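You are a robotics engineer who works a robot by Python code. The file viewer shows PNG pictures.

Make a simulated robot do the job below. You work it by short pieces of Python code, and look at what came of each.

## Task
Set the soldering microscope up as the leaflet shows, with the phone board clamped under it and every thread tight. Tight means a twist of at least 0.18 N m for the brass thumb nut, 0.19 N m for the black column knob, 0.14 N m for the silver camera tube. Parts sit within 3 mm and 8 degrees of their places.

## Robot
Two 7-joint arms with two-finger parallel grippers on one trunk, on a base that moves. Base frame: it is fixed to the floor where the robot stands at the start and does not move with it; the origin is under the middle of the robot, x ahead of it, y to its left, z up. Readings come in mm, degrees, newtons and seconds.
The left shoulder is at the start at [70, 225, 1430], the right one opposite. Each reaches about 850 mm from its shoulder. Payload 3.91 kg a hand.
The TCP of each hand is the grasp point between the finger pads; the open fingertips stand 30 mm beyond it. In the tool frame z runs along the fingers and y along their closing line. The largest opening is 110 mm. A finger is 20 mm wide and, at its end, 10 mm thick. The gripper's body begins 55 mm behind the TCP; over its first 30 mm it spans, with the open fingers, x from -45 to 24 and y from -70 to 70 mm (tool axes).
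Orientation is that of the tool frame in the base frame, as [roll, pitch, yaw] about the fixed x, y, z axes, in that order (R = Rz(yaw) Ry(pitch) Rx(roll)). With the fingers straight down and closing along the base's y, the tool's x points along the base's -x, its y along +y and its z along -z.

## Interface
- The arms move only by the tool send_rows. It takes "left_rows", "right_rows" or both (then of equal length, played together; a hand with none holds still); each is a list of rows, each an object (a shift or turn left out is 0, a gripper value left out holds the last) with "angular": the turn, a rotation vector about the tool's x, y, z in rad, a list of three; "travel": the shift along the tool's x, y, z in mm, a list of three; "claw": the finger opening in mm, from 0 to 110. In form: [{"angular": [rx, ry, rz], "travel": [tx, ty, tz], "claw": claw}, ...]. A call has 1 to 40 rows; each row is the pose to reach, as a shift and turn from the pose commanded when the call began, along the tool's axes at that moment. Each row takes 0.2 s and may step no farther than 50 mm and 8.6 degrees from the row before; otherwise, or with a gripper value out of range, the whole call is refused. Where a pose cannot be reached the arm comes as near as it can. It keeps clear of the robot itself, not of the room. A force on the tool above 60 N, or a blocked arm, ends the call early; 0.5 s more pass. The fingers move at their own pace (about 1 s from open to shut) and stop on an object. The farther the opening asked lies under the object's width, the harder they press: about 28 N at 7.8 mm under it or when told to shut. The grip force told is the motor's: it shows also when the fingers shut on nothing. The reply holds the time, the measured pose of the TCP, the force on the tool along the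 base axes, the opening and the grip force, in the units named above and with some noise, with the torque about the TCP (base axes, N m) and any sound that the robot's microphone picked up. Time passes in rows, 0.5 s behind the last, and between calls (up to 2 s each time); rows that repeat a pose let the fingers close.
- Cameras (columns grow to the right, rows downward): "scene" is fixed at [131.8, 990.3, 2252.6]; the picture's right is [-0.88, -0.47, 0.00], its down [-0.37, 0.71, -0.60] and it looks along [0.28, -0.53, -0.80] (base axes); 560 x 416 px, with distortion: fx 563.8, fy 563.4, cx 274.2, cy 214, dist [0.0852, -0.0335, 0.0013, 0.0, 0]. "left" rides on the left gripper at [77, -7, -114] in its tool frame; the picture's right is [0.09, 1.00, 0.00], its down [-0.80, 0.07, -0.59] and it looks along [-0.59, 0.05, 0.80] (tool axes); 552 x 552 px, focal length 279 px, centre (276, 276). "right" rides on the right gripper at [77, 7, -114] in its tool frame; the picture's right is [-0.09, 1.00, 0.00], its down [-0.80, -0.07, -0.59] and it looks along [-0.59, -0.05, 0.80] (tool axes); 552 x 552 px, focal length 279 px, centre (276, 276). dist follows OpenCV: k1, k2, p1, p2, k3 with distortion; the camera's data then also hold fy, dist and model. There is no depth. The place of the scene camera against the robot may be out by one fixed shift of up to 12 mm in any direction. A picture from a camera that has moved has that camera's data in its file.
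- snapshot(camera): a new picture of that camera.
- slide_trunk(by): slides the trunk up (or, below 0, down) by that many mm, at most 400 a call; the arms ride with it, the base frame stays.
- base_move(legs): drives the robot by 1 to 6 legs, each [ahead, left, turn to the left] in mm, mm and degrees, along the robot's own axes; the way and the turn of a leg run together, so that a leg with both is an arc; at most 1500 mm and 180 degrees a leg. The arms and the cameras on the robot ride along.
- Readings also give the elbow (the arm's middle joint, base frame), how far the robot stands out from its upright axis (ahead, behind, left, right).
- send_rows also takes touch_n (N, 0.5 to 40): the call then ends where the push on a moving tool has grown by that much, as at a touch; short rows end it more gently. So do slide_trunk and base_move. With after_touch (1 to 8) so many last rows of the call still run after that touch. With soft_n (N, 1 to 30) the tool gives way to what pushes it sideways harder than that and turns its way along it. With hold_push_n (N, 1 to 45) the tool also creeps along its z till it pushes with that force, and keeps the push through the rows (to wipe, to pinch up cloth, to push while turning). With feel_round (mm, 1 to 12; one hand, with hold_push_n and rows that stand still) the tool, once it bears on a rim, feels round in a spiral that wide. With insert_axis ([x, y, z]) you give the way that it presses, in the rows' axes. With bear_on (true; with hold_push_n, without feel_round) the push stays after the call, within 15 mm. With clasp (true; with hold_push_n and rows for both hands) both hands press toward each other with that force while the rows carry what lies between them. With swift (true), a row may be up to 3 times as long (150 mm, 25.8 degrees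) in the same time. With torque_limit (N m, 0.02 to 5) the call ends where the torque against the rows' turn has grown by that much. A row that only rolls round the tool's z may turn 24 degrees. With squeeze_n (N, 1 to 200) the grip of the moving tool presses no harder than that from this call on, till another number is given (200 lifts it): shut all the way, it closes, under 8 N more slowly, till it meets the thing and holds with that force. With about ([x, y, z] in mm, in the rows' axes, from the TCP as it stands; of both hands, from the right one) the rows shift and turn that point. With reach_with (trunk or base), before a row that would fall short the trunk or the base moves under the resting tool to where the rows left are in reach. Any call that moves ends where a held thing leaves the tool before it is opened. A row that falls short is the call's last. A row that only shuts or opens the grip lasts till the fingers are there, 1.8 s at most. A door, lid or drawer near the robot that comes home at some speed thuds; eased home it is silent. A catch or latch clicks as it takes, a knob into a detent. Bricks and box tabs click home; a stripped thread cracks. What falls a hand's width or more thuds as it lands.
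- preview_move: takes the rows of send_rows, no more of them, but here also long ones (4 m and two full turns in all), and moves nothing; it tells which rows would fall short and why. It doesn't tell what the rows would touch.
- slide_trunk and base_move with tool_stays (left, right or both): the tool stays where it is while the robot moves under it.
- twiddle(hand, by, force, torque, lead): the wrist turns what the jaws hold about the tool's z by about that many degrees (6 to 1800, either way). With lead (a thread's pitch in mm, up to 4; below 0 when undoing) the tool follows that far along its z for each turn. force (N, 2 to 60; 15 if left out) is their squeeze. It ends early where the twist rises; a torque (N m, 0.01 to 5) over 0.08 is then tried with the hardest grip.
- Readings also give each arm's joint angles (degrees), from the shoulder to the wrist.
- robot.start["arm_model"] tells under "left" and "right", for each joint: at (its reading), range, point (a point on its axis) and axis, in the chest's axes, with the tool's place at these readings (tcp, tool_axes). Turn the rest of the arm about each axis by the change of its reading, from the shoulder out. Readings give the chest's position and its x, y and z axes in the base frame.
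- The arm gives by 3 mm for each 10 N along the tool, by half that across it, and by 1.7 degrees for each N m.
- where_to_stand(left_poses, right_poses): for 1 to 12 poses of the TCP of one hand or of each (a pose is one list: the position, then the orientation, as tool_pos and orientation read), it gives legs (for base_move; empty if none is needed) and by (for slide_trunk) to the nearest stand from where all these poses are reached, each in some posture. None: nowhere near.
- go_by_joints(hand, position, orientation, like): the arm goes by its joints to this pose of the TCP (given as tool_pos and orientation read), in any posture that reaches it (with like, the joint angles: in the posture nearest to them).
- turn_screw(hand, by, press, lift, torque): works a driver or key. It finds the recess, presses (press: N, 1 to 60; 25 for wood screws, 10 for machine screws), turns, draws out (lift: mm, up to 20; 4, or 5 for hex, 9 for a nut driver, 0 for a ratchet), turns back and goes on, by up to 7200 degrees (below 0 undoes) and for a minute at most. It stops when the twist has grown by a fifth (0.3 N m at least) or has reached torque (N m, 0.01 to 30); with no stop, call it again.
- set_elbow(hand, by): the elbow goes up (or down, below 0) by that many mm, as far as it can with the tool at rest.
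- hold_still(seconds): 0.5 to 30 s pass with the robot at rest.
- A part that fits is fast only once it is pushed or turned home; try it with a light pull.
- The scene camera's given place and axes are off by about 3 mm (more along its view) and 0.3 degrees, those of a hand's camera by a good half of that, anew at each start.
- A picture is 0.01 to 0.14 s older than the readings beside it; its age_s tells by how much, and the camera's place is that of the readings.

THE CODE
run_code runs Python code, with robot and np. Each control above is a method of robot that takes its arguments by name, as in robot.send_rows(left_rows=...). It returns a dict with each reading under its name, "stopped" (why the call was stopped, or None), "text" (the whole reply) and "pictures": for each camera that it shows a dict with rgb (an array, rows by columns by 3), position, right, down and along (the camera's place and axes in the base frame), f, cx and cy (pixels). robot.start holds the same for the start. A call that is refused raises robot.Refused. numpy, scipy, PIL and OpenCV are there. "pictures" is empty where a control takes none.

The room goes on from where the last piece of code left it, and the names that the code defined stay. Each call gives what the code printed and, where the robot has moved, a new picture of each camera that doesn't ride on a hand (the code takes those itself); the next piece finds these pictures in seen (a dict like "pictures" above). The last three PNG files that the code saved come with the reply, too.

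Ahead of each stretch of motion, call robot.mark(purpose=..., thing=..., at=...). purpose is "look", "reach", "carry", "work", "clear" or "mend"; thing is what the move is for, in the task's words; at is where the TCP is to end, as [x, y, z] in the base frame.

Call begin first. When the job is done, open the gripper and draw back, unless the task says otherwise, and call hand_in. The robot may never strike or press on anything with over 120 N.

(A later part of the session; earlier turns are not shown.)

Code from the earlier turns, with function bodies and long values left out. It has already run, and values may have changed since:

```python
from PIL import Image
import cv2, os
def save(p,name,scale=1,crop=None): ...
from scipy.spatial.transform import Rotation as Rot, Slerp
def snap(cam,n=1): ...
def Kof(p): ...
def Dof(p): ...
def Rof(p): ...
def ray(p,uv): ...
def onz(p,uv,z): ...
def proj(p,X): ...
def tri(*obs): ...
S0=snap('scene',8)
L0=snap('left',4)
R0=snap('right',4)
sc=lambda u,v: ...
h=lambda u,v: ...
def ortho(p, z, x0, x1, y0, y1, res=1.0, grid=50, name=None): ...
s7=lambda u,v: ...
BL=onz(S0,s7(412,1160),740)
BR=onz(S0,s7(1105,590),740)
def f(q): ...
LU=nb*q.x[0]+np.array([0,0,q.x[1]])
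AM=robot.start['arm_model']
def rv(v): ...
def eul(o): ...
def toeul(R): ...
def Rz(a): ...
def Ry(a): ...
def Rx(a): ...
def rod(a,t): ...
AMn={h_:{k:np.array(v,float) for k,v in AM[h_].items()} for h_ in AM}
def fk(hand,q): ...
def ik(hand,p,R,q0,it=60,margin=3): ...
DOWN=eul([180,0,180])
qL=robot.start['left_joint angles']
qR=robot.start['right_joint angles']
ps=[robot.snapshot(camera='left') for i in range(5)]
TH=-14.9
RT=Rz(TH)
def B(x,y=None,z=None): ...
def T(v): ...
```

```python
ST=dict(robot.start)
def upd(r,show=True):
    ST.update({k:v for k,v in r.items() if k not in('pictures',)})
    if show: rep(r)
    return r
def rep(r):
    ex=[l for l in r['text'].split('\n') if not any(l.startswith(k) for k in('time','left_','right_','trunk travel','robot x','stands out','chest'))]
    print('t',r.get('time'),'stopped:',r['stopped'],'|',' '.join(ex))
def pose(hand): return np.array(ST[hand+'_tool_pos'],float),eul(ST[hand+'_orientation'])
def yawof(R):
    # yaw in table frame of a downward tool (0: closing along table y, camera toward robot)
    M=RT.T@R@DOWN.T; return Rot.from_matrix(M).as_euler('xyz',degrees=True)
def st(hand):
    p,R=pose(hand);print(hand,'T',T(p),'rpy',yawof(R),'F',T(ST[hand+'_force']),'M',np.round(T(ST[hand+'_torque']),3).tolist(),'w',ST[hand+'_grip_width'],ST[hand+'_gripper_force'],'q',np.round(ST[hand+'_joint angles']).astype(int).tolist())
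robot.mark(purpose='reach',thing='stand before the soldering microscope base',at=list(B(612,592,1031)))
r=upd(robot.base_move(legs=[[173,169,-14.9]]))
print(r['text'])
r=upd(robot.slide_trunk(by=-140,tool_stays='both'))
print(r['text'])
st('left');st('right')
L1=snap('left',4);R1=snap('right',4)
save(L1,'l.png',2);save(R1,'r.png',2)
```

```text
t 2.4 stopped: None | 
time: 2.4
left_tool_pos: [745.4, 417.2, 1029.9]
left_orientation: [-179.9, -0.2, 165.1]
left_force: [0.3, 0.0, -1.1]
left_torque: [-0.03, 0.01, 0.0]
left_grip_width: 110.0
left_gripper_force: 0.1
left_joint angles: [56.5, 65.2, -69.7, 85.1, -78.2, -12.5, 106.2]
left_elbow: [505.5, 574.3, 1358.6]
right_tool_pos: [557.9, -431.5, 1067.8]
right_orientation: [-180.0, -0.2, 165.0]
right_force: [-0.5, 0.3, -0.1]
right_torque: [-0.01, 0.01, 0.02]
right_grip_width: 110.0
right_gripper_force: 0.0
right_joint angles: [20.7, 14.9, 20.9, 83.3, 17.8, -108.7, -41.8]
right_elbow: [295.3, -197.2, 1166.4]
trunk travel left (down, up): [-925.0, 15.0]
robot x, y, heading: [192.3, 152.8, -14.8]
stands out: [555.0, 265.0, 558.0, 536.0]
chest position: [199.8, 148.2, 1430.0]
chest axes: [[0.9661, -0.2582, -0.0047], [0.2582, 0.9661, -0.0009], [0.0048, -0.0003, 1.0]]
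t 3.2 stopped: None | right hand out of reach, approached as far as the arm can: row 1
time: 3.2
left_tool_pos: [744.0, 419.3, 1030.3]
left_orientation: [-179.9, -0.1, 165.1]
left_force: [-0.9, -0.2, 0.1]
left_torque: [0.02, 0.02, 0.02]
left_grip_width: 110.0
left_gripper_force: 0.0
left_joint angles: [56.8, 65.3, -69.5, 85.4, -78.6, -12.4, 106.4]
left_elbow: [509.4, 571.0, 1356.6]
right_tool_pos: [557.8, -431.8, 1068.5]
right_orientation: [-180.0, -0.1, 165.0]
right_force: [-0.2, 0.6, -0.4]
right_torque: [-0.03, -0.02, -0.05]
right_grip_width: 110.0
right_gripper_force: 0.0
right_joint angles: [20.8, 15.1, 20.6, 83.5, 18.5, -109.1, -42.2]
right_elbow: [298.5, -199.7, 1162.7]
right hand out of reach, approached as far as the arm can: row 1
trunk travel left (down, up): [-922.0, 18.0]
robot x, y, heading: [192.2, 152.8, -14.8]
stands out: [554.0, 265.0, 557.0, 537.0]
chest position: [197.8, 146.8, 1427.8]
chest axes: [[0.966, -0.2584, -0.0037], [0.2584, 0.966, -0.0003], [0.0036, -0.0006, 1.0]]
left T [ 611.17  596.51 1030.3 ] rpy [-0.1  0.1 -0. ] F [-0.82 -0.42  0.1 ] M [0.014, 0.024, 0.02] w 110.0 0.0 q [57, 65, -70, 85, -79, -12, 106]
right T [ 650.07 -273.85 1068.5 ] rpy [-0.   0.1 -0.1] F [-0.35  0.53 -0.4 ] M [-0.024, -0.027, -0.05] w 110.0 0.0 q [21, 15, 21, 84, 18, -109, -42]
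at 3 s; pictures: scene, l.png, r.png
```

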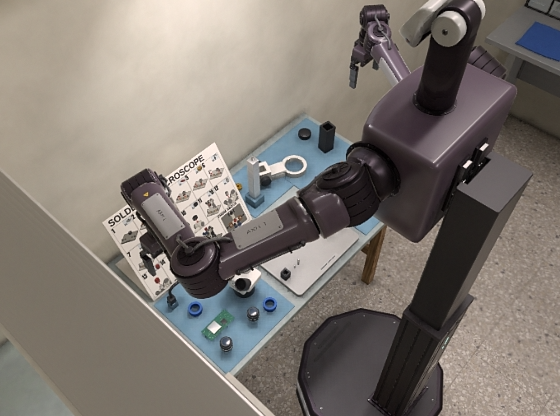

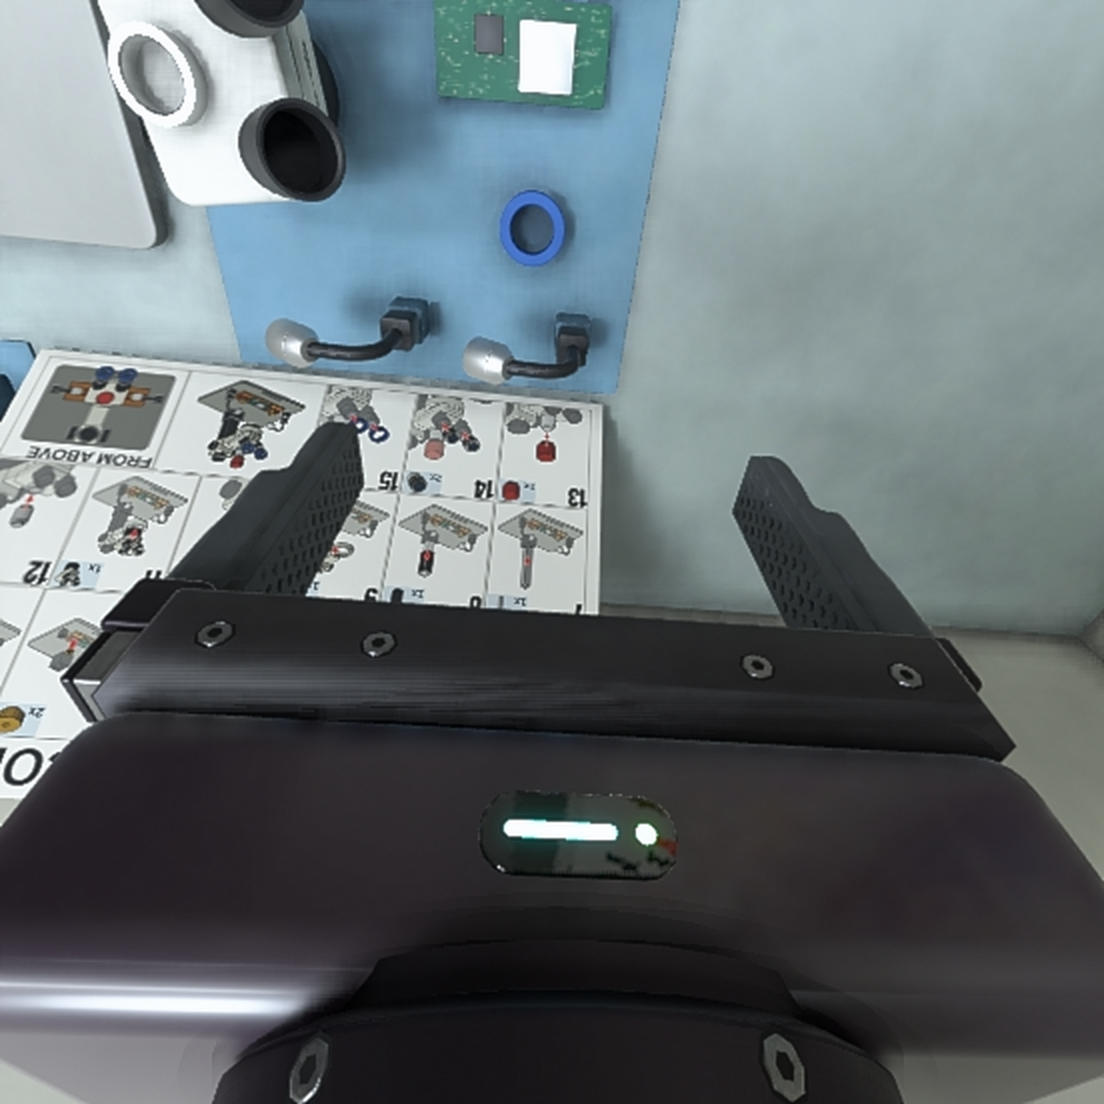

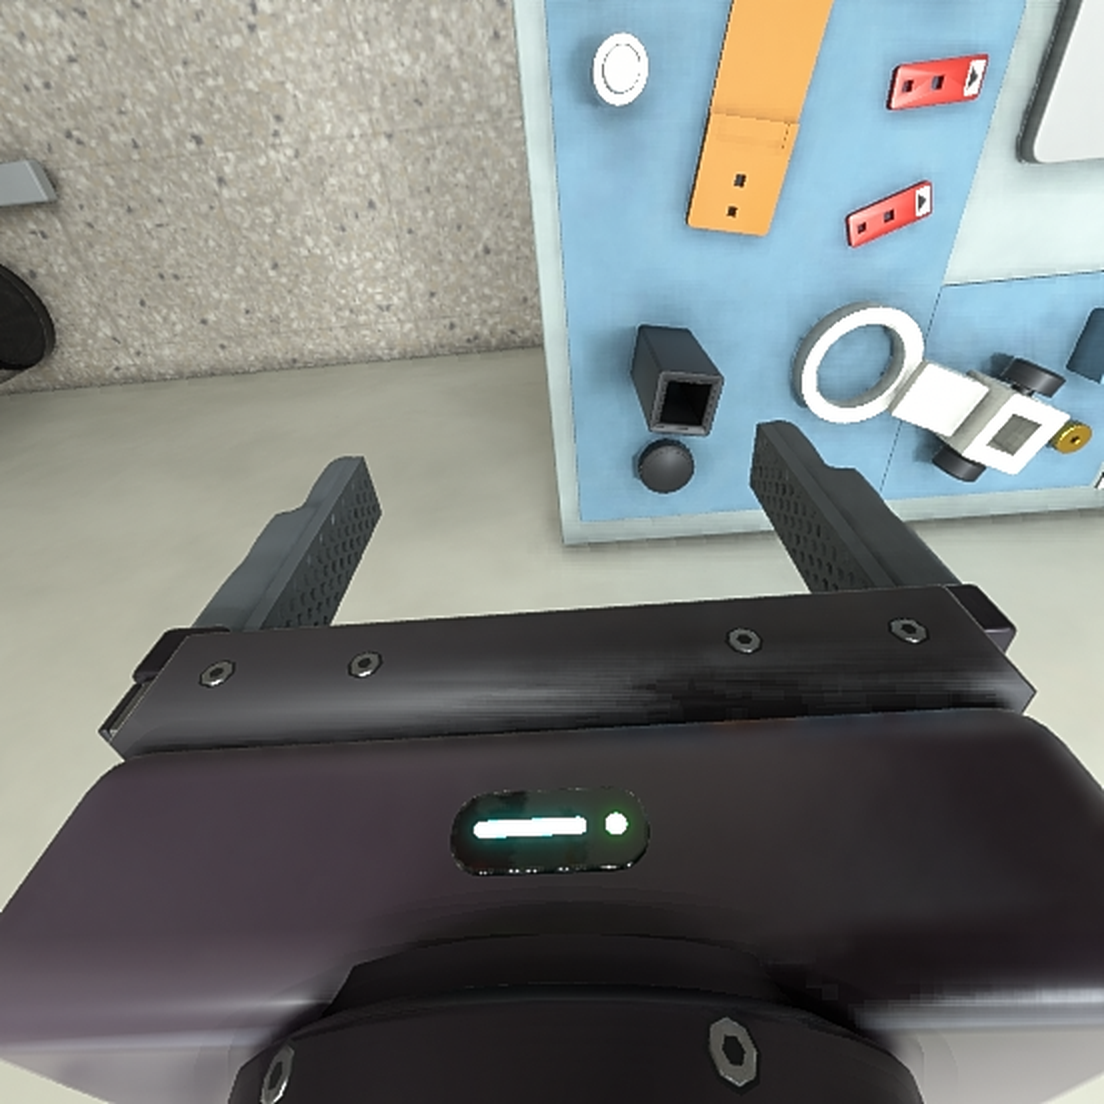

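```python
def O(yaw=0,pitch=0,roll=0):
    # tool orientation: down, pitched (pitch>0: fingers point ahead), then yawed in table frame
    return RT@Rz(yaw)@Ry(-pitch)@Rx(roll)@DOWN
def mkrows(hand,wps,step=40,astep=7.5,claw=None,minrows=1,blend=0,ease=True,start=None,n=None):
    # wps: list of (posT, R or None[, claw]); path in table frame, corners blended
    p0,R0_=start if start is not None else pose(hand)
    P=[p0];Rs=[R0_];C=[None]
    for w in wps:
        P.append(B(w[0]));Rs.append(Rs[-1] if (len(w)<2 or w[1] is None) else w[1]);C.append(w[2] if len(w)>2 else None)
    # dense sampling, in units of rows
    L=[max(np.linalg.norm(P[i+1]-P[i])/step,np.degrees(Rot.from_matrix(Rs[i].T@Rs[i+1]).magnitude())/astep,1e-3) for i in range(len(P)-1)]
    S=np.r_[0,np.cumsum(L)];sl=Slerp(S,Rot.from_matrix(Rs));P=np.array(P)
    def at(s): return np.array([np.interp(s,S,P[:,k]) for k in range(3)])
    def pos(s):
        for i in range(1,len(S)-1):
            l0=np.linalg.norm(P[i]-P[i-1]);l1=np.linalg.norm(P[i+1]-P[i])
            if blend and l0>1 and l1>1:
                b0=min(blend/l0,0.5)*L[i-1];b1=min(blend/l1,0.5)*L[i]
                if S[i]-b0<s<S[i]+b1:
                    t=(s-S[i]+b0)/(b0+b1);return (1-t)**2*at(S[i]-b0)+2*t*(1-t)*P[i]+t*t*at(S[i]+b1)
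        return at(s)
    tot=S[-1];e=1.0 if (ease and tot>1.2) else 0
    N=n or max(minrows,int(np.ceil(tot+e*1.0)))
    ts=np.arange(1,N+1)/N
    if e and N>2:
        wts=np.ones(N);wts[0]=0.6;wts[-1]=0.4;ts=np.cumsum(wts)/wts.sum()
    rows=[]
    for t in ts:
        s=min(t*tot,tot);p=pos(s);R=sl(s).as_matrix()
        row={'travel':[float(v) for v in R0_.T@(p-p0)],'angular':[float(v) for v in Rot.from_matrix(R0_.T@R).as_rotvec()]}
        i=min(max(np.searchsorted(S,s-1e-9),1),len(S)-1)
        c=C[i] if C[i] is not None else (claw if not rows else None)
        if c is not None: row['claw']=float(c)
        rows.append(row)
    return rows
def pv(hand,wps,**k):
    rows=mkrows(hand,wps,**k);r=robot.preview_move(**{hand+'_rows':rows});print(len(rows),'rows:',r['text']);return r
def go(hand,wps,step=40,astep=7.5,claw=None,minrows=1,blend=0,ease=True,hold=0,n=None,show=True,**kw):
    rows=mkrows(hand,wps,step,astep,claw,minrows,blend,ease,n=n)
    rows+= [dict(rows[-1]) for i in range(hold)]
    r=upd(robot.send_rows(**{hand+'_rows':rows},**kw),show)
    if show: st(hand)
    return r
def mark(purpose,thing,at): robot.mark(purpose=purpose,thing=thing,at=[float(v) for v in B(at)])
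CAMT={'left':np.array([77,-7,-114.]),'right':np.array([77,7,-114.])}
def tcp_for_cam(hand,camT,R): return T(B(camT)-R@CAMT[hand])
def leaf(p,name,u0=0,u1=420,v0=0,v1=297,res=0.3):
    eu=(BR-BL)/np.linalg.norm(BR-BL);ev=LU/np.linalg.norm(LU)
    U,V=np.meshgrid(np.arange(u0,u1,res),np.arange(v1,v0,-res))
    P=BL+U[...,None]*eu+V[...,None]*ev
    c=(P-p['position'])@Rof(p).T
    u=p['f']*c[...,0]/c[...,2]+p['cx'];v=p['f']*c[...,1]/c[...,2]+p['cy']
    im=cv2.remap(np.asarray(p['rgb']).astype(np.uint8),u.astype(np.float32),v.astype(np.float32),cv2.INTER_LANCZOS4)
    Image.fromarray(im).save(name)
print(T(BL),T(BR),T(LU))
LC=T((BL+BR+LU)/2);LN=np.array([-0.85,0,0.525])
Rl=O(0,42);tg=tcp_for_cam('left',LC+LN*250,Rl);print(tg)
pv('left',[(tg,Rl)])
```

```text
[691.88 636.29 740.  ] [684.99 217.29 740.  ] [155.93  -2.56 253.01]
[687.4  432.51 964.56]
7 rows: every row is in reach
at 3 s; pictures: scene
```

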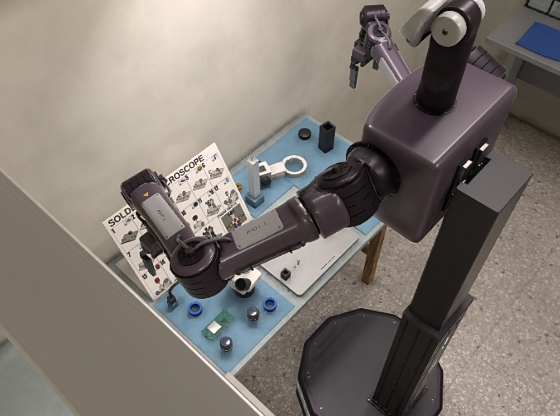

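```python
mark('look','leaflet',tg)
go('left',[(tg,Rl)])
L2=snap('left',12)
Image.fromarray(L2['rgb'][::-1,::-1]).resize((1104,1104),Image.LANCZOS).save('l.png')
leaf(L2,'leaf.png',-5,425,-5,300,0.28)
```

```text
t 5.6 stopped: None | left joints allow a turn about the tool's z of: [300.0, -180.0]
left T [688.21 430.23 966.3 ] rpy [  0.2 -41.7  -0. ] F [-0.21 -0.37 -0.1 ] M [0.032, -0.002, 0.03] w 110.0 0.1 q [41, 56, -81, 98, -9, -42, 91]
at 6 s; pictures: scene, l.png, leaf.png
```

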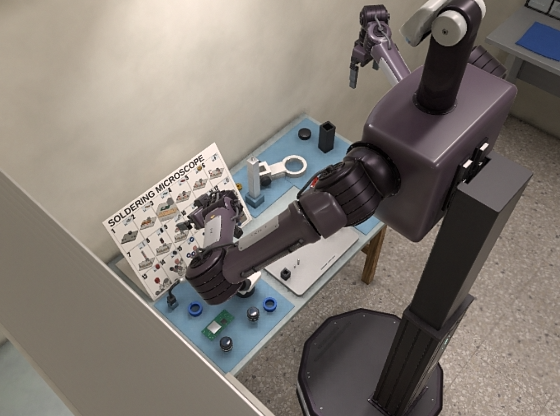

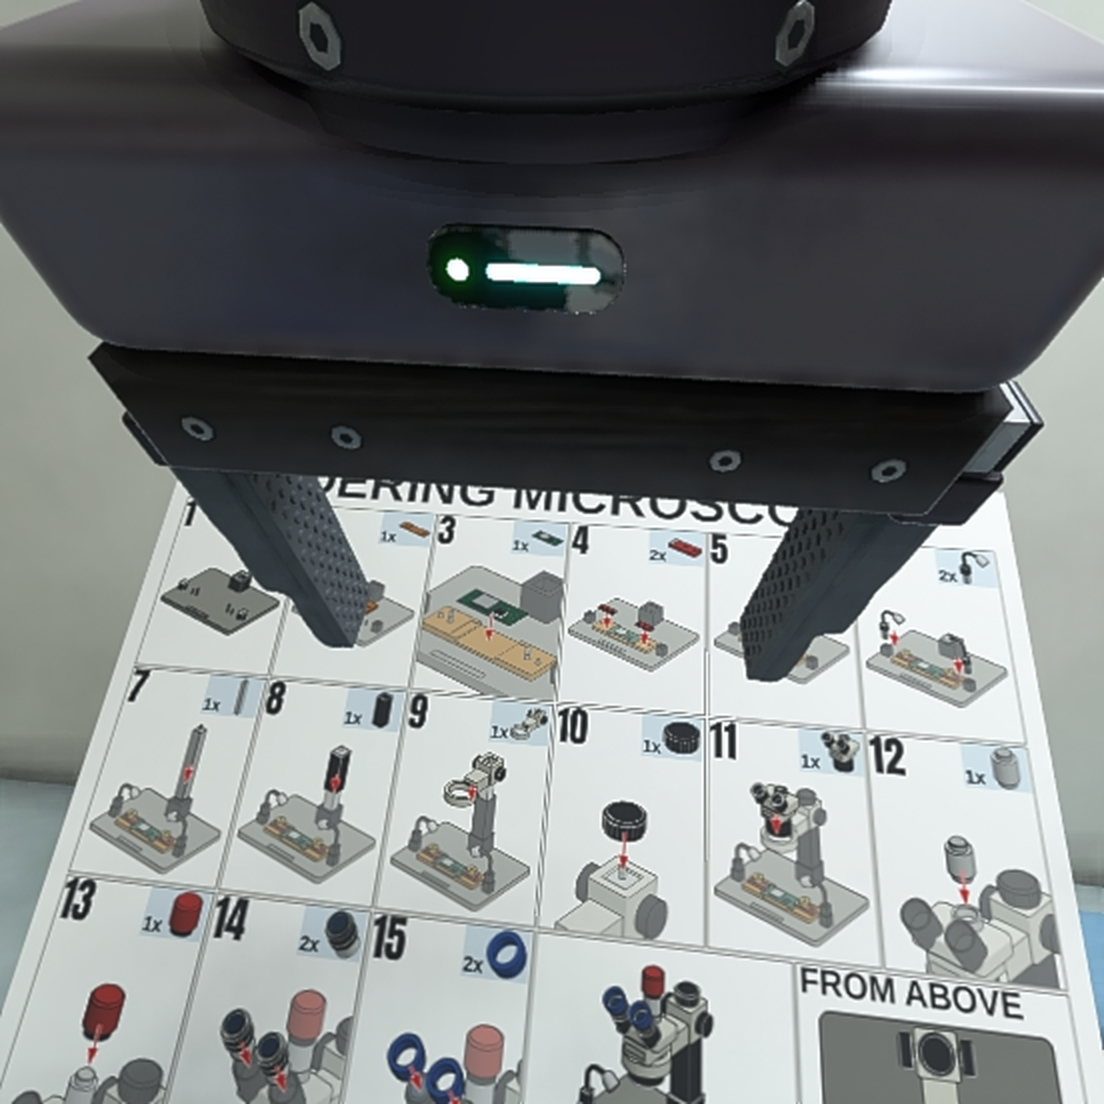

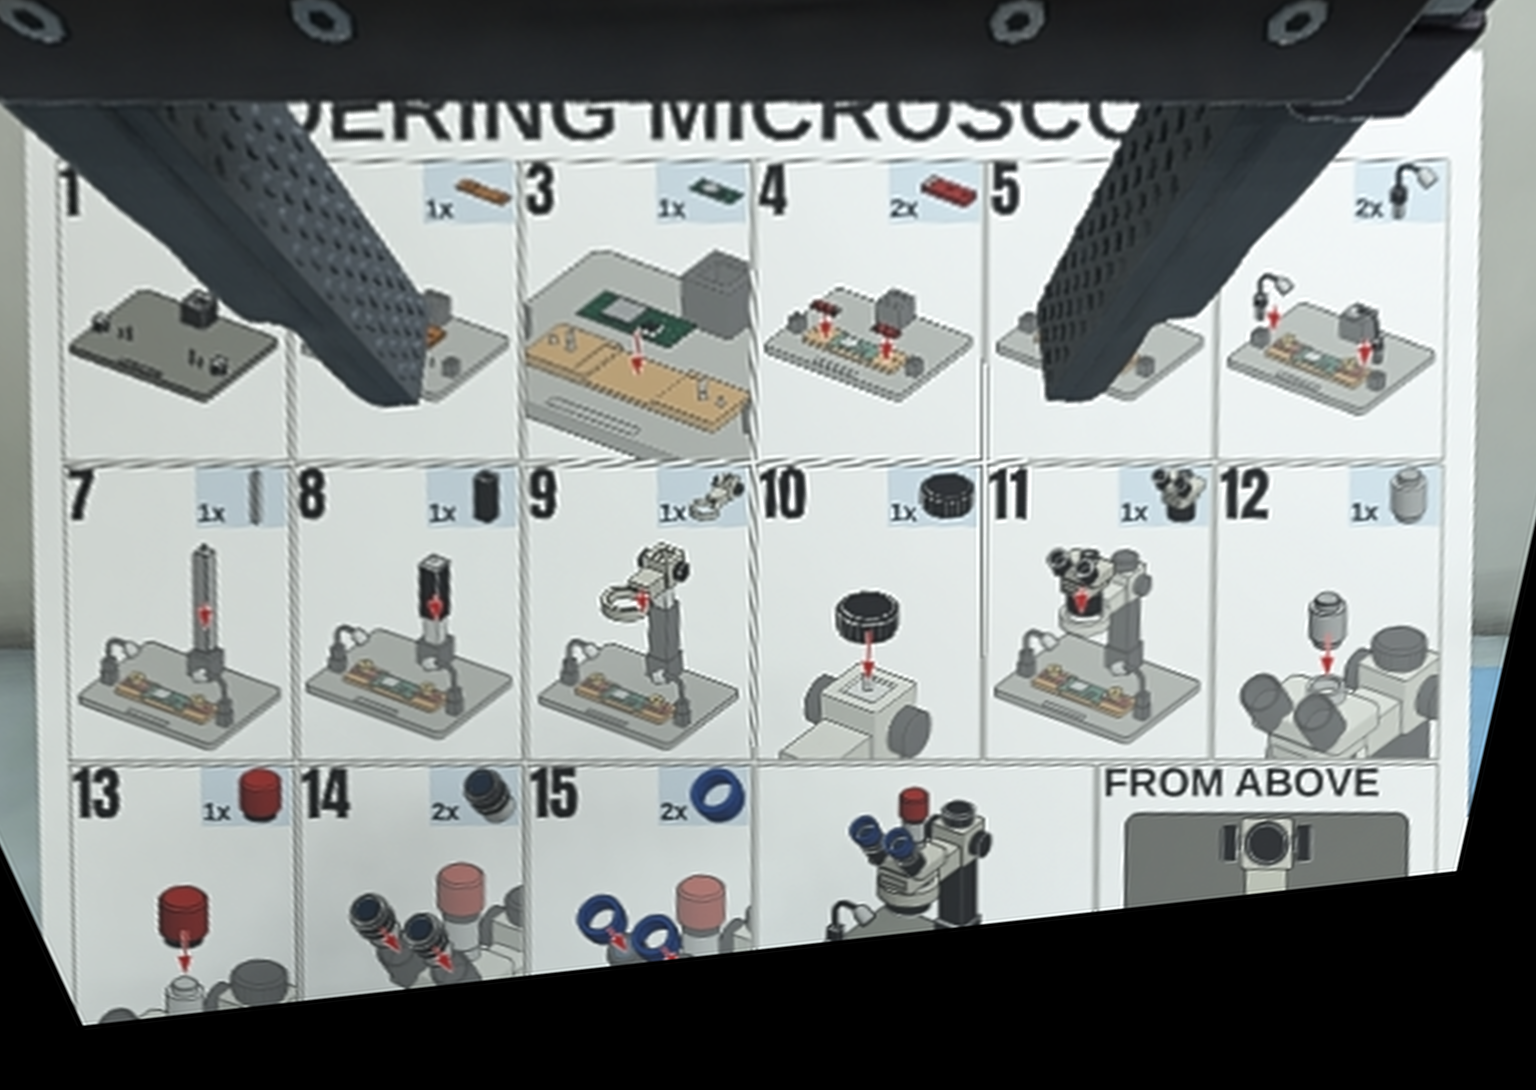

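```python
L2=snap('left',30)
leaf(L2,'a.png',140,420,165,260,0.18)
leaf(L1,'b.png',0,420,0,95,0.27)
leaf(L2,'c.png',140,420,30,175,0.18)
```

```text
at 6 s; pictures: a.png, b.png, c.png
```

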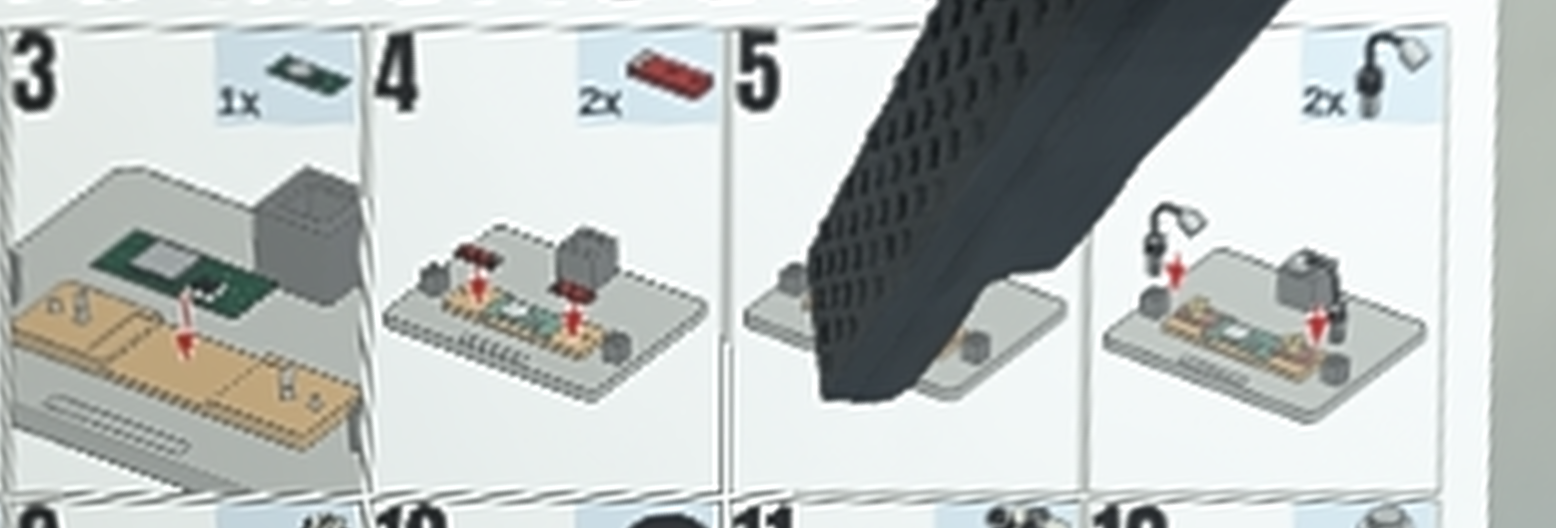

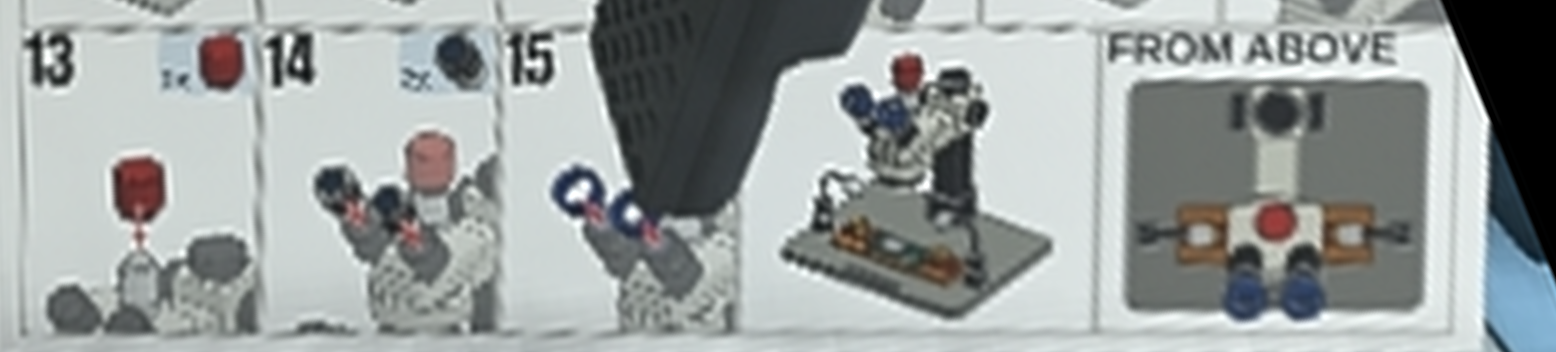

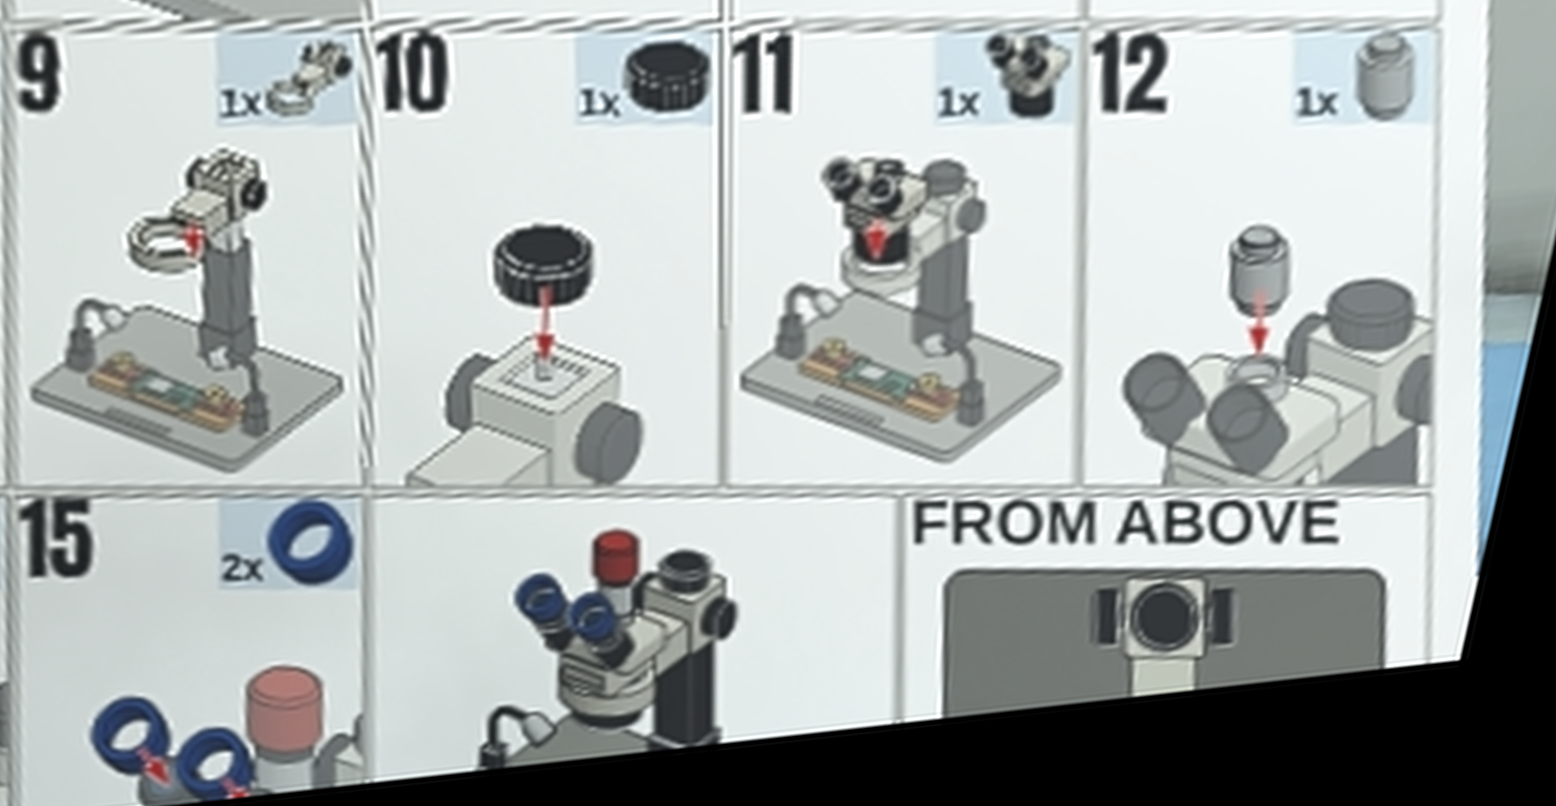

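```python
def projT(p,X): return proj(p,B(np.array(X,float)))
def onzT(p,uv,z): return T(onz(p,uv,z))
def triT(*obs):
    X,e=tri(*obs);return T(X),e
def orthoT(p,z,x0,x1,y0,y1,res=0.25,grid=10,name=None,lab=None):
    xs=np.arange(x1,x0,-res); ys=np.arange(y1,y0,-res)
    X,Y=np.meshgrid(xs,ys,indexing='ij'); P=B(np.stack([X,Y,np.full_like(X,z,dtype=float)],-1).reshape(-1,3))
    c=(P-p['position'])@Rof(p).T
    x=c[:,0]/c[:,2];y=c[:,1]/c[:,2];k=Dof(p);r2=x*x+y*y
    rad=1+k[0]*r2+k[1]*r2*r2
    xd=x*rad+2*k[2]*x*y+k[3]*(r2+2*x*x); yd=y*rad+k[2]*(r2+2*y*y)+2*k[3]*x*y
    K=Kof(p);u=K[0,0]*xd+K[0,2];v=K[1,1]*yd+K[1,2]; u[c[:,2]<=0]=-10
    im=cv2.remap(np.asarray(p['rgb']).astype(np.uint8),u.reshape(X.shape).astype(np.float32),v.reshape(X.shape).astype(np.float32),cv2.INTER_CUBIC)
    im=np.ascontiguousarray(im)
    if grid:
        ov=im.copy();lab=lab or grid
        for gx in np.arange(np.ceil(x0/grid)*grid,x1,grid):
            r=int(round((x1-gx)/res)); cv2.line(ov,(0,r),(im.shape[1],r),(255,255,0),1)
        for gy in np.arange(np.ceil(y0/grid)*grid,y1,grid):
            cc=int(round((y1-gy)/res)); cv2.line(ov,(cc,0),(cc,im.shape[0]),(255,255,0),1)
        im=cv2.addWeighted(im,0.75,ov,0.25,0)
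        for gx in np.arange(np.ceil(x0/lab)*lab,x1,lab): cv2.putText(im,str(int(gx)),(2,int(round((x1-gx)/res))+4),0,0.45,(255,0,255),1)
        for gy in np.arange(np.ceil(y0/lab)*lab,y1,lab): cv2.putText(im,str(int(gy)),(int(round((y1-gy)/res))-12,12),0,0.45,(255,0,255),1)
    if name: Image.fromarray(im).save(name)
    return im
def zoom(p,u0,v0,u1,v1,s=8,name=None,grid=10,pts=None,gamma=1):
    a=np.asarray(p['rgb']).astype(np.uint8)
    if gamma!=1: a=(255*(a/255.)**gamma).astype(np.uint8)
    M=np.array([[1/s,0,u0],[0,1/s,v0]],float)
    im=cv2.warpAffine(a,M,(int((u1-u0)*s),int((v1-v0)*s)),flags=cv2.INTER_CUBIC|cv2.WARP_INVERSE_MAP)
    im=np.ascontiguousarray(im)
    if grid:
        ov=im.copy()
        for u in range(int(np.ceil(u0/grid)*grid),int(u1),grid): cv2.line(ov,(int((u-u0)*s),0),(int((u-u0)*s),im.shape[0]),(255,255,0),1)
        for v in range(int(np.ceil(v0/grid)*grid),int(v1),grid): cv2.line(ov,(0,int((v-v0)*s)),(im.shape[1],int((v-v0)*s)),(255,255,0),1)
        im=cv2.addWeighted(im,0.8,ov,0.2,0)
        for u in range(int(np.ceil(u0/grid)*grid),int(u1),grid): cv2.putText(im,str(u),(int((u-u0)*s)-12,12),0,0.42,(255,0,255),1)
        for v in range(int(np.ceil(v0/grid)*grid),int(v1),grid): cv2.putText(im,str(v),(2,int((v-v0)*s)+4),0,0.42,(255,0,255),1)
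    if pts is not None:
        for q in np.atleast_2d(pts): cv2.circle(im,(int(round((q[0]-u0)*s*16)),int(round((q[1]-v0)*s*16))),20,(0,255,0),-1,cv2.LINE_AA,4)
    if name: Image.fromarray(im).save(name)
    return im
def side(ims,name):
    H=max(i.shape[0] for i in ims);Image.fromarray(np.hstack([np.pad(i,((0,H-i.shape[0]),(0,6),(0,0))) for i in ims])).save(name)
side([orthoT(R0,746,420,660,-260,0,0.33,10,lab=20),orthoT(R1,746,420,660,-260,0,0.33,10,lab=20)],'a.png')
orthoT(L0,752,340,620,160,640,0.33,10,'b.png',20)
S1=snap('scene',12)
zoom(S1,240,105,430,300,6,'c.png',0)
```

```text
at 6 s; pictures: a.png, b.png, c.png
```

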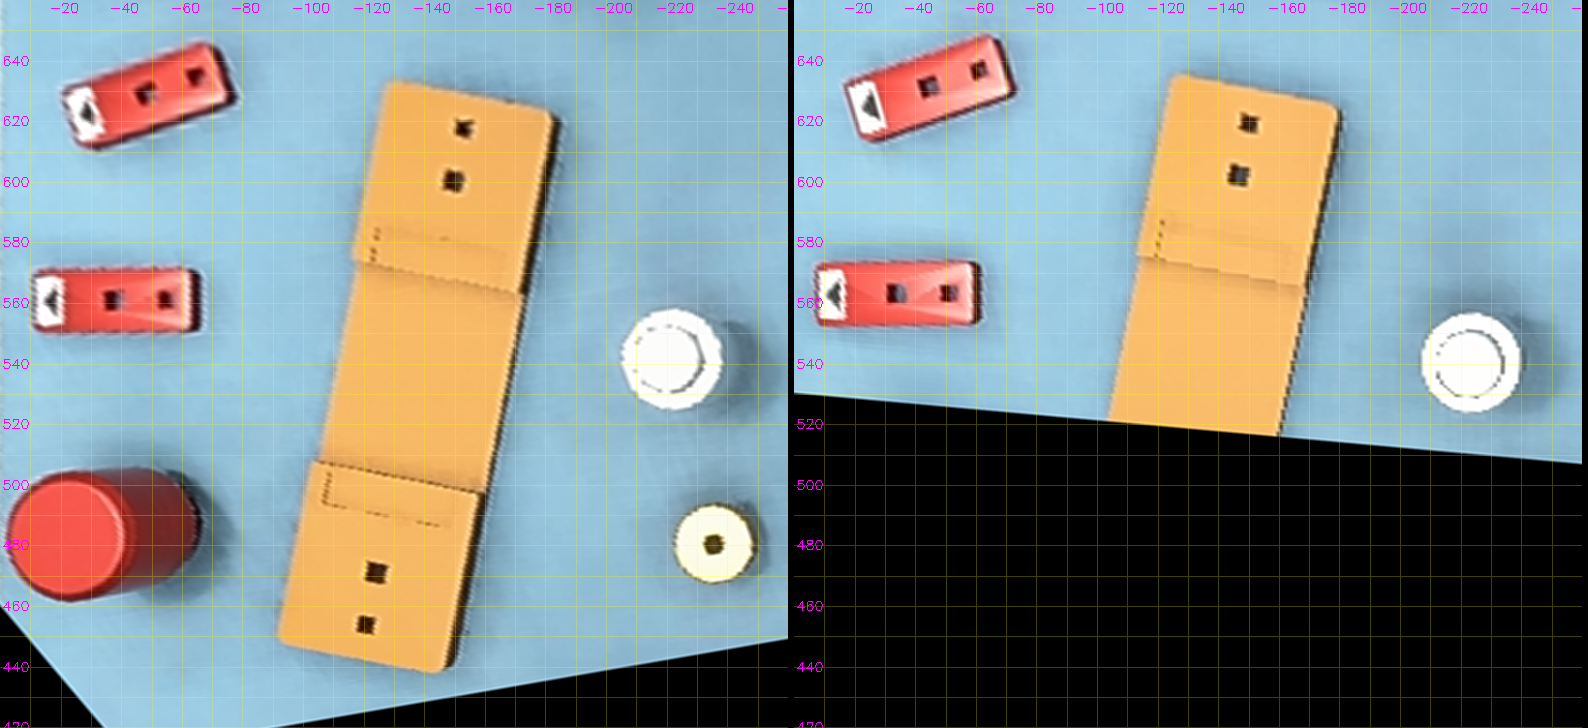

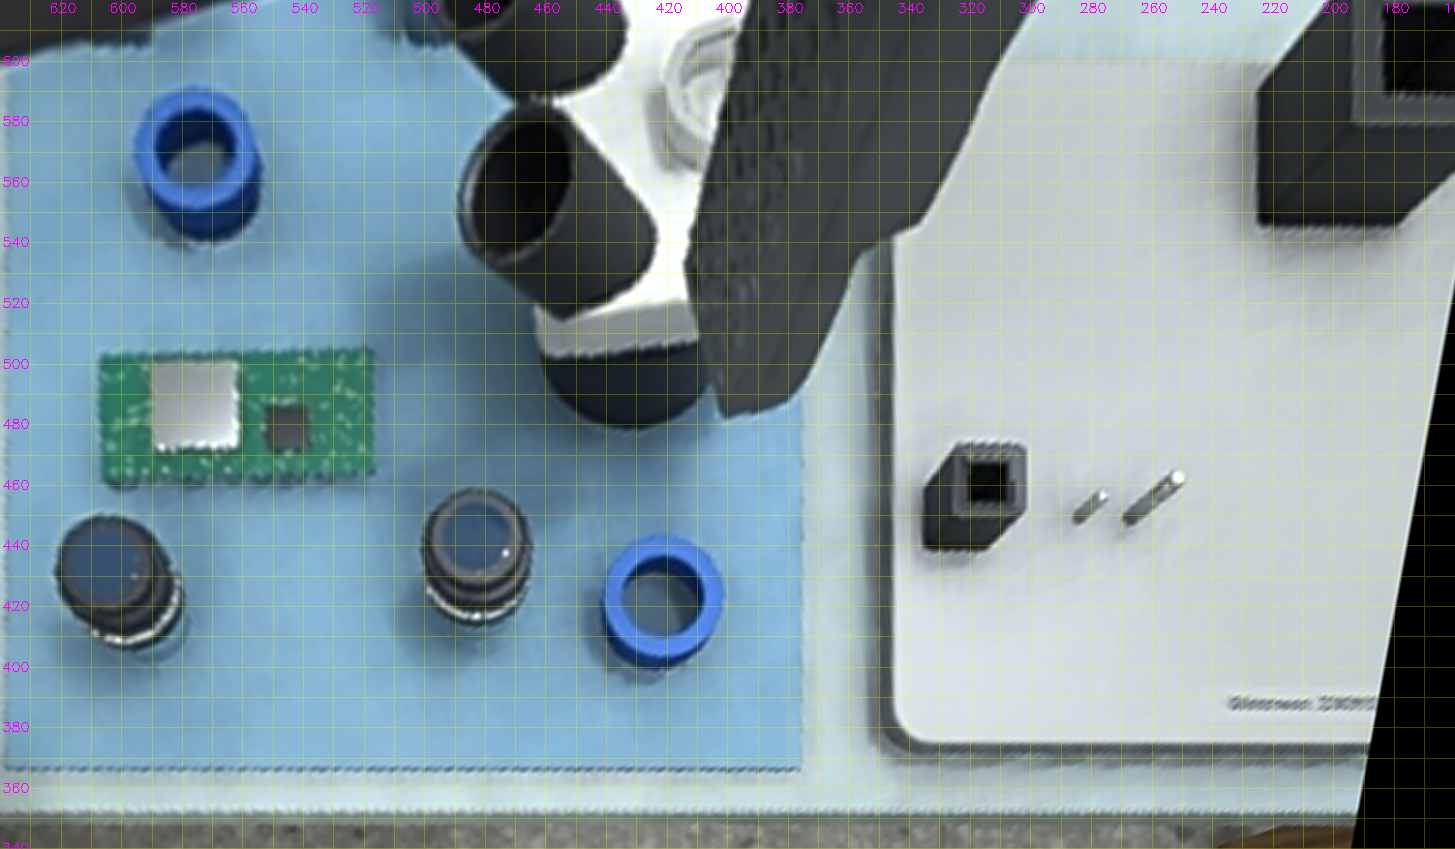

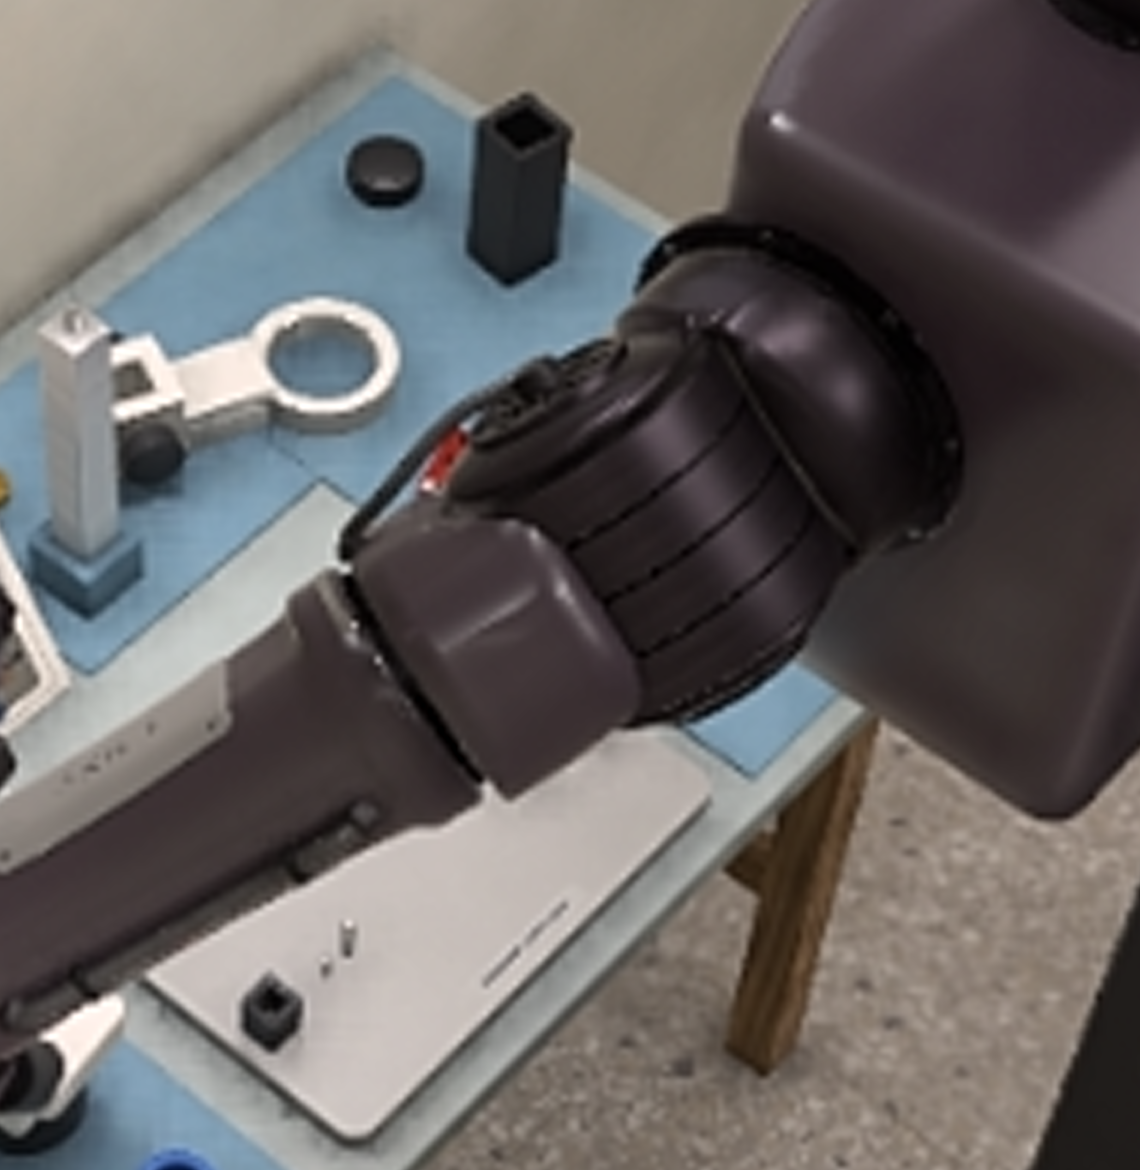

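```python
def gray(p): return cv2.cvtColor(np.asarray(p['rgb']).astype(np.uint8),cv2.COLOR_RGB2GRAY).astype(np.float32)
def sweep(pa,pb,x0,x1,y0,y1,zs,res=0.4):
    for z in zs:
        a=orthoT(pa,z,x0,x1,y0,y1,res,0).astype(np.float32)[...,0];b=orthoT(pb,z,x0,x1,y0,y1,res,0).astype(np.float32)[...,0]
        W=np.eye(2,3,dtype=np.float32)
        try:
            cc,W=cv2.findTransformECC(a,b,W,cv2.MOTION_TRANSLATION,(3,100,1e-5),None,5)
            print(z,round(cc,3),'b-a dx,dy',np.array([-W[1,2],-W[0,2]])*res)
        except Exception as e: print(z,'fail')
print('holder');sweep(R0,R1,570,645,-190,-105,[720,730,740,750])
print('clamp');sweep(R0,R1,540,660,-90,-5,[720,730,740,750])
print('board');sweep(L0,L1,475,520,510,615,[720,730,740,750])
for p in(L0,L1,L2,R0,R1): print(T(p['position']))
```

```text
holder
720 0.99 b-a dx,dy [-0.69 -0.82]
730 0.99 b-a dx,dy [0.28 0.68]
740 0.987 b-a dx,dy [1.24 2.17]
750 0.99 b-a dx,dy [2.22 3.66]
clamp
720 0.96 b-a dx,dy [-0.19  0.02]
730 0.963 b-a dx,dy [0.77 1.48]
740 0.954 b-a dx,dy [1.71 2.97]
750 0.962 b-a dx,dy [2.66 4.43]
board
720 0.911 b-a dx,dy [-5.48 -2.53]
730 0.857 b-a dx,dy [0.97 0.07]
740 0.897 b-a dx,dy [7.1  2.64]
750 0.899 b-a dx,dy [13.57  5.28]
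[ 271.4   481.17 1143.5 ]
[ 536.04  588.73 1143.2 ]
[555.73 421.78 999.4 ]
[ 527.53 -334.81 1182.6 ]
[ 571.59 -266.69 1183.4 ]
at 6 s; pictures: none, as the robot has not moved
```

```python
LOG=[]
def snapL(hand,n=6):
    p=snap(hand,n);p['hand']=hand;p['tcp'],p['R']=pose(hand);p['w']=ST[hand+'_grip_width'];LOG.append(p);return p
def go2(lw,rw,step=40,astep=7.5,lclaw=None,rclaw=None,blend=0,preview=False,**kw):
    a=mkrows('left',lw,step,astep,lclaw,blend=blend);b=mkrows('right',rw,step,astep,rclaw,blend=blend);n=max(len(a),len(b))
    a=mkrows('left',lw,step,astep,lclaw,blend=blend,n=n);b=mkrows('right',rw,step,astep,rclaw,blend=blend,n=n)
    if preview: print(n,robot.preview_move(left_rows=a,right_rows=b)['text']);return
    r=upd(robot.send_rows(left_rows=a,right_rows=b,**kw));st('left');st('right');return r
lw=[([520,520,980],O(0))];rw=[([540,-137,1010],O(-10.7))]
go2(lw,rw,preview=True)
```

```text
7 right hand would fall short: row 3, 4, 5, 6, 7 (row 3: the arm would meet the robot's body; short by 21.0 mm and 1.0 degrees; another posture of the arm reaches the last pose; with reach_with the robot looks for a place from which the rows are in reach)
at 6 s; pictures: scene
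```

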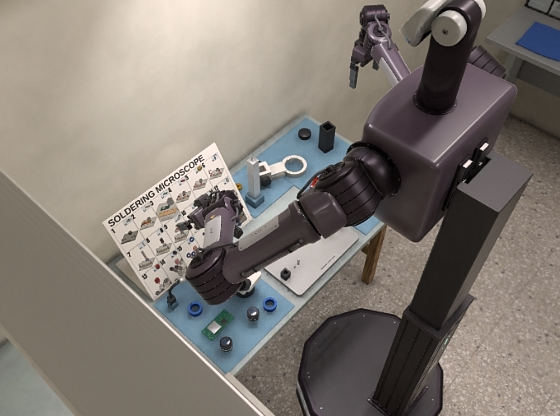

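```python
def chest():
    return np.array(ST['chest position'],float),np.array(ST['chest axes'],float).T
def tochest(pT,R,dz=0,dx=0,dy=0):
    c,A=chest();c=c+B(dx,dy,dz);return A.T@(B(pT)-c),A.T@R
rng=np.random.default_rng(0)
def margin(hand,q):
    r_=AMn[hand]['range'];return np.minimum(q-r_[:,0],r_[:,1]-q)
def sols(hand,pT,R,dz=0,dx=0,n=60,top=8):
    p,Rc=tochest(pT,R,dz,dx);r_=AMn[hand]['range'];out=[]
    for i in range(n):
        q,ok=ik(hand,p,Rc,rng.uniform(r_[:,0],r_[:,1]))
        if ok and all(np.abs(q-o).max()>12 for o in out): out.append(q)
    out.sort(key=lambda q:-margin(hand,q).min())
    for q in out[:top]: print('  ',np.round(q).astype(int).tolist(),'margin',int(margin(hand,q).min()),'elbow',fk(hand,q)[2][3].round())
    return out
for nm,p_,R_,dz in(('over holder',[540,-137,1010],O(-10.7),0),('holder',[536,-137,755],O(-10.7),-110),('plate+90',[450,203,770],O(90),-110),('plate-90',[450,203,770],O(-90),-110),('top',[570,203,1020],O(0),0)):
    print(nm);sols('right',p_,R_,dz)
```

```text
over holder
   [87, 67, -117, 107, -61, -10, 138] margin 22 elbow [ 197. -495.  -16.]
   [-5, -5, 22, 111, -11, -105, -1] margin 10 elbow [  56. -206. -300.]
   [-8, 6, 8, 111, 27, -106, -23] margin 9 elbow [  46. -261. -298.]
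   [46, 68, -66, 105, -76, -19, 132] margin 8 elbow [ 164. -496.  -85.]
   [106, 60, -143, 109, -50, -4, 144] margin 3 elbow [ 225. -478.   31.]
   [107, -17, 144, 110, 39, 1, -165] margin 3 elbow [ 348. -151.   69.]
   [34, 65, -52, 104, -81, -23, 130] margin 3 elbow [ 154. -491. -108.]
   [-60, 144, 7, 111, -23, 5, 159] margin 3 elbow [ 285. -400.  107.]
holder
   [60, 55, -108, 85, -45, -13, 128] margin 38 elbow [ 223. -461.  -99.]
   [48, 57, -91, 84, -50, -18, 122] margin 33 elbow [ 199. -465. -122.]
   [36, 56, -74, 83, -55, -23, 116] margin 29 elbow [ 178. -464. -144.]
   [-6, 5, 19, 86, -39, -79, 30] margin 27 elbow [  51. -257. -298.]
   [-4, 13, 14, 82, -58, -74, 54] margin 25 elbow [  63. -298. -291.]
   [-7, 1, 19, 88, -21, -81, 12] margin 23 elbow [  46. -236. -300.]
   [21, 52, -51, 82, -60, -31, 108] margin 23 elbow [ 148. -453. -177.]
   [-7, -2, 18, 89, -1, -81, -7] margin 20 elbow [  47. -220. -300.]
plate+90
   [-1, 7, -42, 90, -39, -82, -9] margin 30 elbow [  75. -250. -299.]
   [-5, 7, -43, 92, -18, -84, -29] margin 30 elbow [  57. -248. -299.]
   [-6, 6, -45, 93, -4, -84, -41] margin 29 elbow [  49. -245. -299.]
   [-7, 5, -47, 92, 13, -84, -55] margin 28 elbow [  44. -239. -299.]
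   [64, 6, -119, 87, -57, -24, 81] margin 26 elbow [ 331. -238. -139.]
   [-7, 1, -49, 90, 38, -83, -79] margin 24 elbow [  41. -218. -299.]
   [-8, -6, -47, 86, 61, -79, -104] margin 17 elbow [  36. -181. -296.]
   [46, 13, -95, 84, -68, -41, 65] margin 15 elbow [ 277. -272. -207.]
plate-90
   [-7, 6, -46, 93, 7, -84, 130] margin 28 elbow [  45. -242. -299.]
   [-5, 7, -44, 92, -13, -84, 148] margin 24 elbow [  54. -248. -299.]
   [56, 10, -108, 85, -63, -31, -107] margin 21 elbow [ 310. -258. -171.]
   [-8, -4, -48, 87, 57, -80, 81] margin 18 elbow [  37. -189. -297.]
   [72, 0, -130, 88, -50, -17, -91] margin 17 elbow [ 346. -208. -103.]
   [13, 10, -53, 84, -71, -72, -149] margin 13 elbow [ 146. -262. -287.]
   [-10, -12, -42, 84, 69, -74, 63] margin 11 elbow [  29. -152. -289.]
   [5, 8, -45, 86, -59, -79, -167] margin 5 elbow [ 107. -253. -296.]
top
   [8, -5, -34, 95, 0, -105, 34] margin 9 elbow [ 123. -187. -292.]
   [7, -8, -29, 95, -15, -105, 44] margin 9 elbow [ 117. -174. -291.]
   [14, -1, -46, 93, 37, -107, 10] margin 8 elbow [ 154. -208. -286.]
   [7, -19, -14, 90, -56, -110, 71] margin 4 elbow [ 118. -125. -278.]
   [72, 11, -95, 84, -80, -16, 163] margin 4 elbow [ 349. -262.  -91.]
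   [22, 2, -57, 88, 64, -112, -8] margin 3 elbow [ 190. -217. -273.]
   [109, -10, -144, 94, -32, 16, -167] margin 3 elbow [ 346. -159.   83.]
at 6 s; pictures: none, as the robot has not moved
```

```python
def jpath(hand,q1,q0=None):
    q0=np.array(ST[hand+'_joint angles'] if q0 is None else q0,float);c,A=chest()
    for t in np.linspace(0,1,9):
        x,R,P,_=fk(hand,q0+(np.array(q1)-q0)*t);print(round(t,2),T(c+A@x).round(),'z',T(A@R[:,2]),'elbow',T(c+A@P[3]).round())
p_,R_=tochest([540,-137,1010],O(-10.7))
q1,ok=ik('right',p_,R_,[65,68,-92,105,-70,-15,135]);print(q1,ok)
jpath('right',q1)
```

```text
[ 65.75  69.17 -91.06 105.84 -69.11 -14.52 134.68] True
0.0 [ 646. -275. 1070.] z [-0.  0. -1.] elbow [ 339. -118. 1166.]
0.12 [ 733. -274. 1152.] z [ 0.24 -0.33 -0.91] elbow [ 360. -147. 1188.]
0.25 [ 802. -233. 1227.] z [ 0.52 -0.47 -0.72] elbow [ 376. -175. 1214.]
0.38 [ 842. -164. 1267.] z [ 0.74 -0.41 -0.54] elbow [ 386. -201. 1242.]
0.5 [ 848.  -95. 1258.] z [ 0.85 -0.23 -0.48] elbow [ 389. -226. 1272.]
0.62 [ 820.  -51. 1204.] z [ 0.82 -0.05 -0.57] elbow [ 385. -249. 1301.]
0.75 [ 758.  -48. 1127.] z [ 0.66  0.04 -0.75] elbow [ 374. -271. 1329.]
0.88 [ 662.  -83. 1055.] z [ 0.37  0.04 -0.93] elbow [ 357. -290. 1354.]
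1.0 [ 540. -137. 1010.] z [ 0. -0. -1.] elbow [ 333. -307. 1376.]
at 6 s; pictures: none, as the robot has not moved
```

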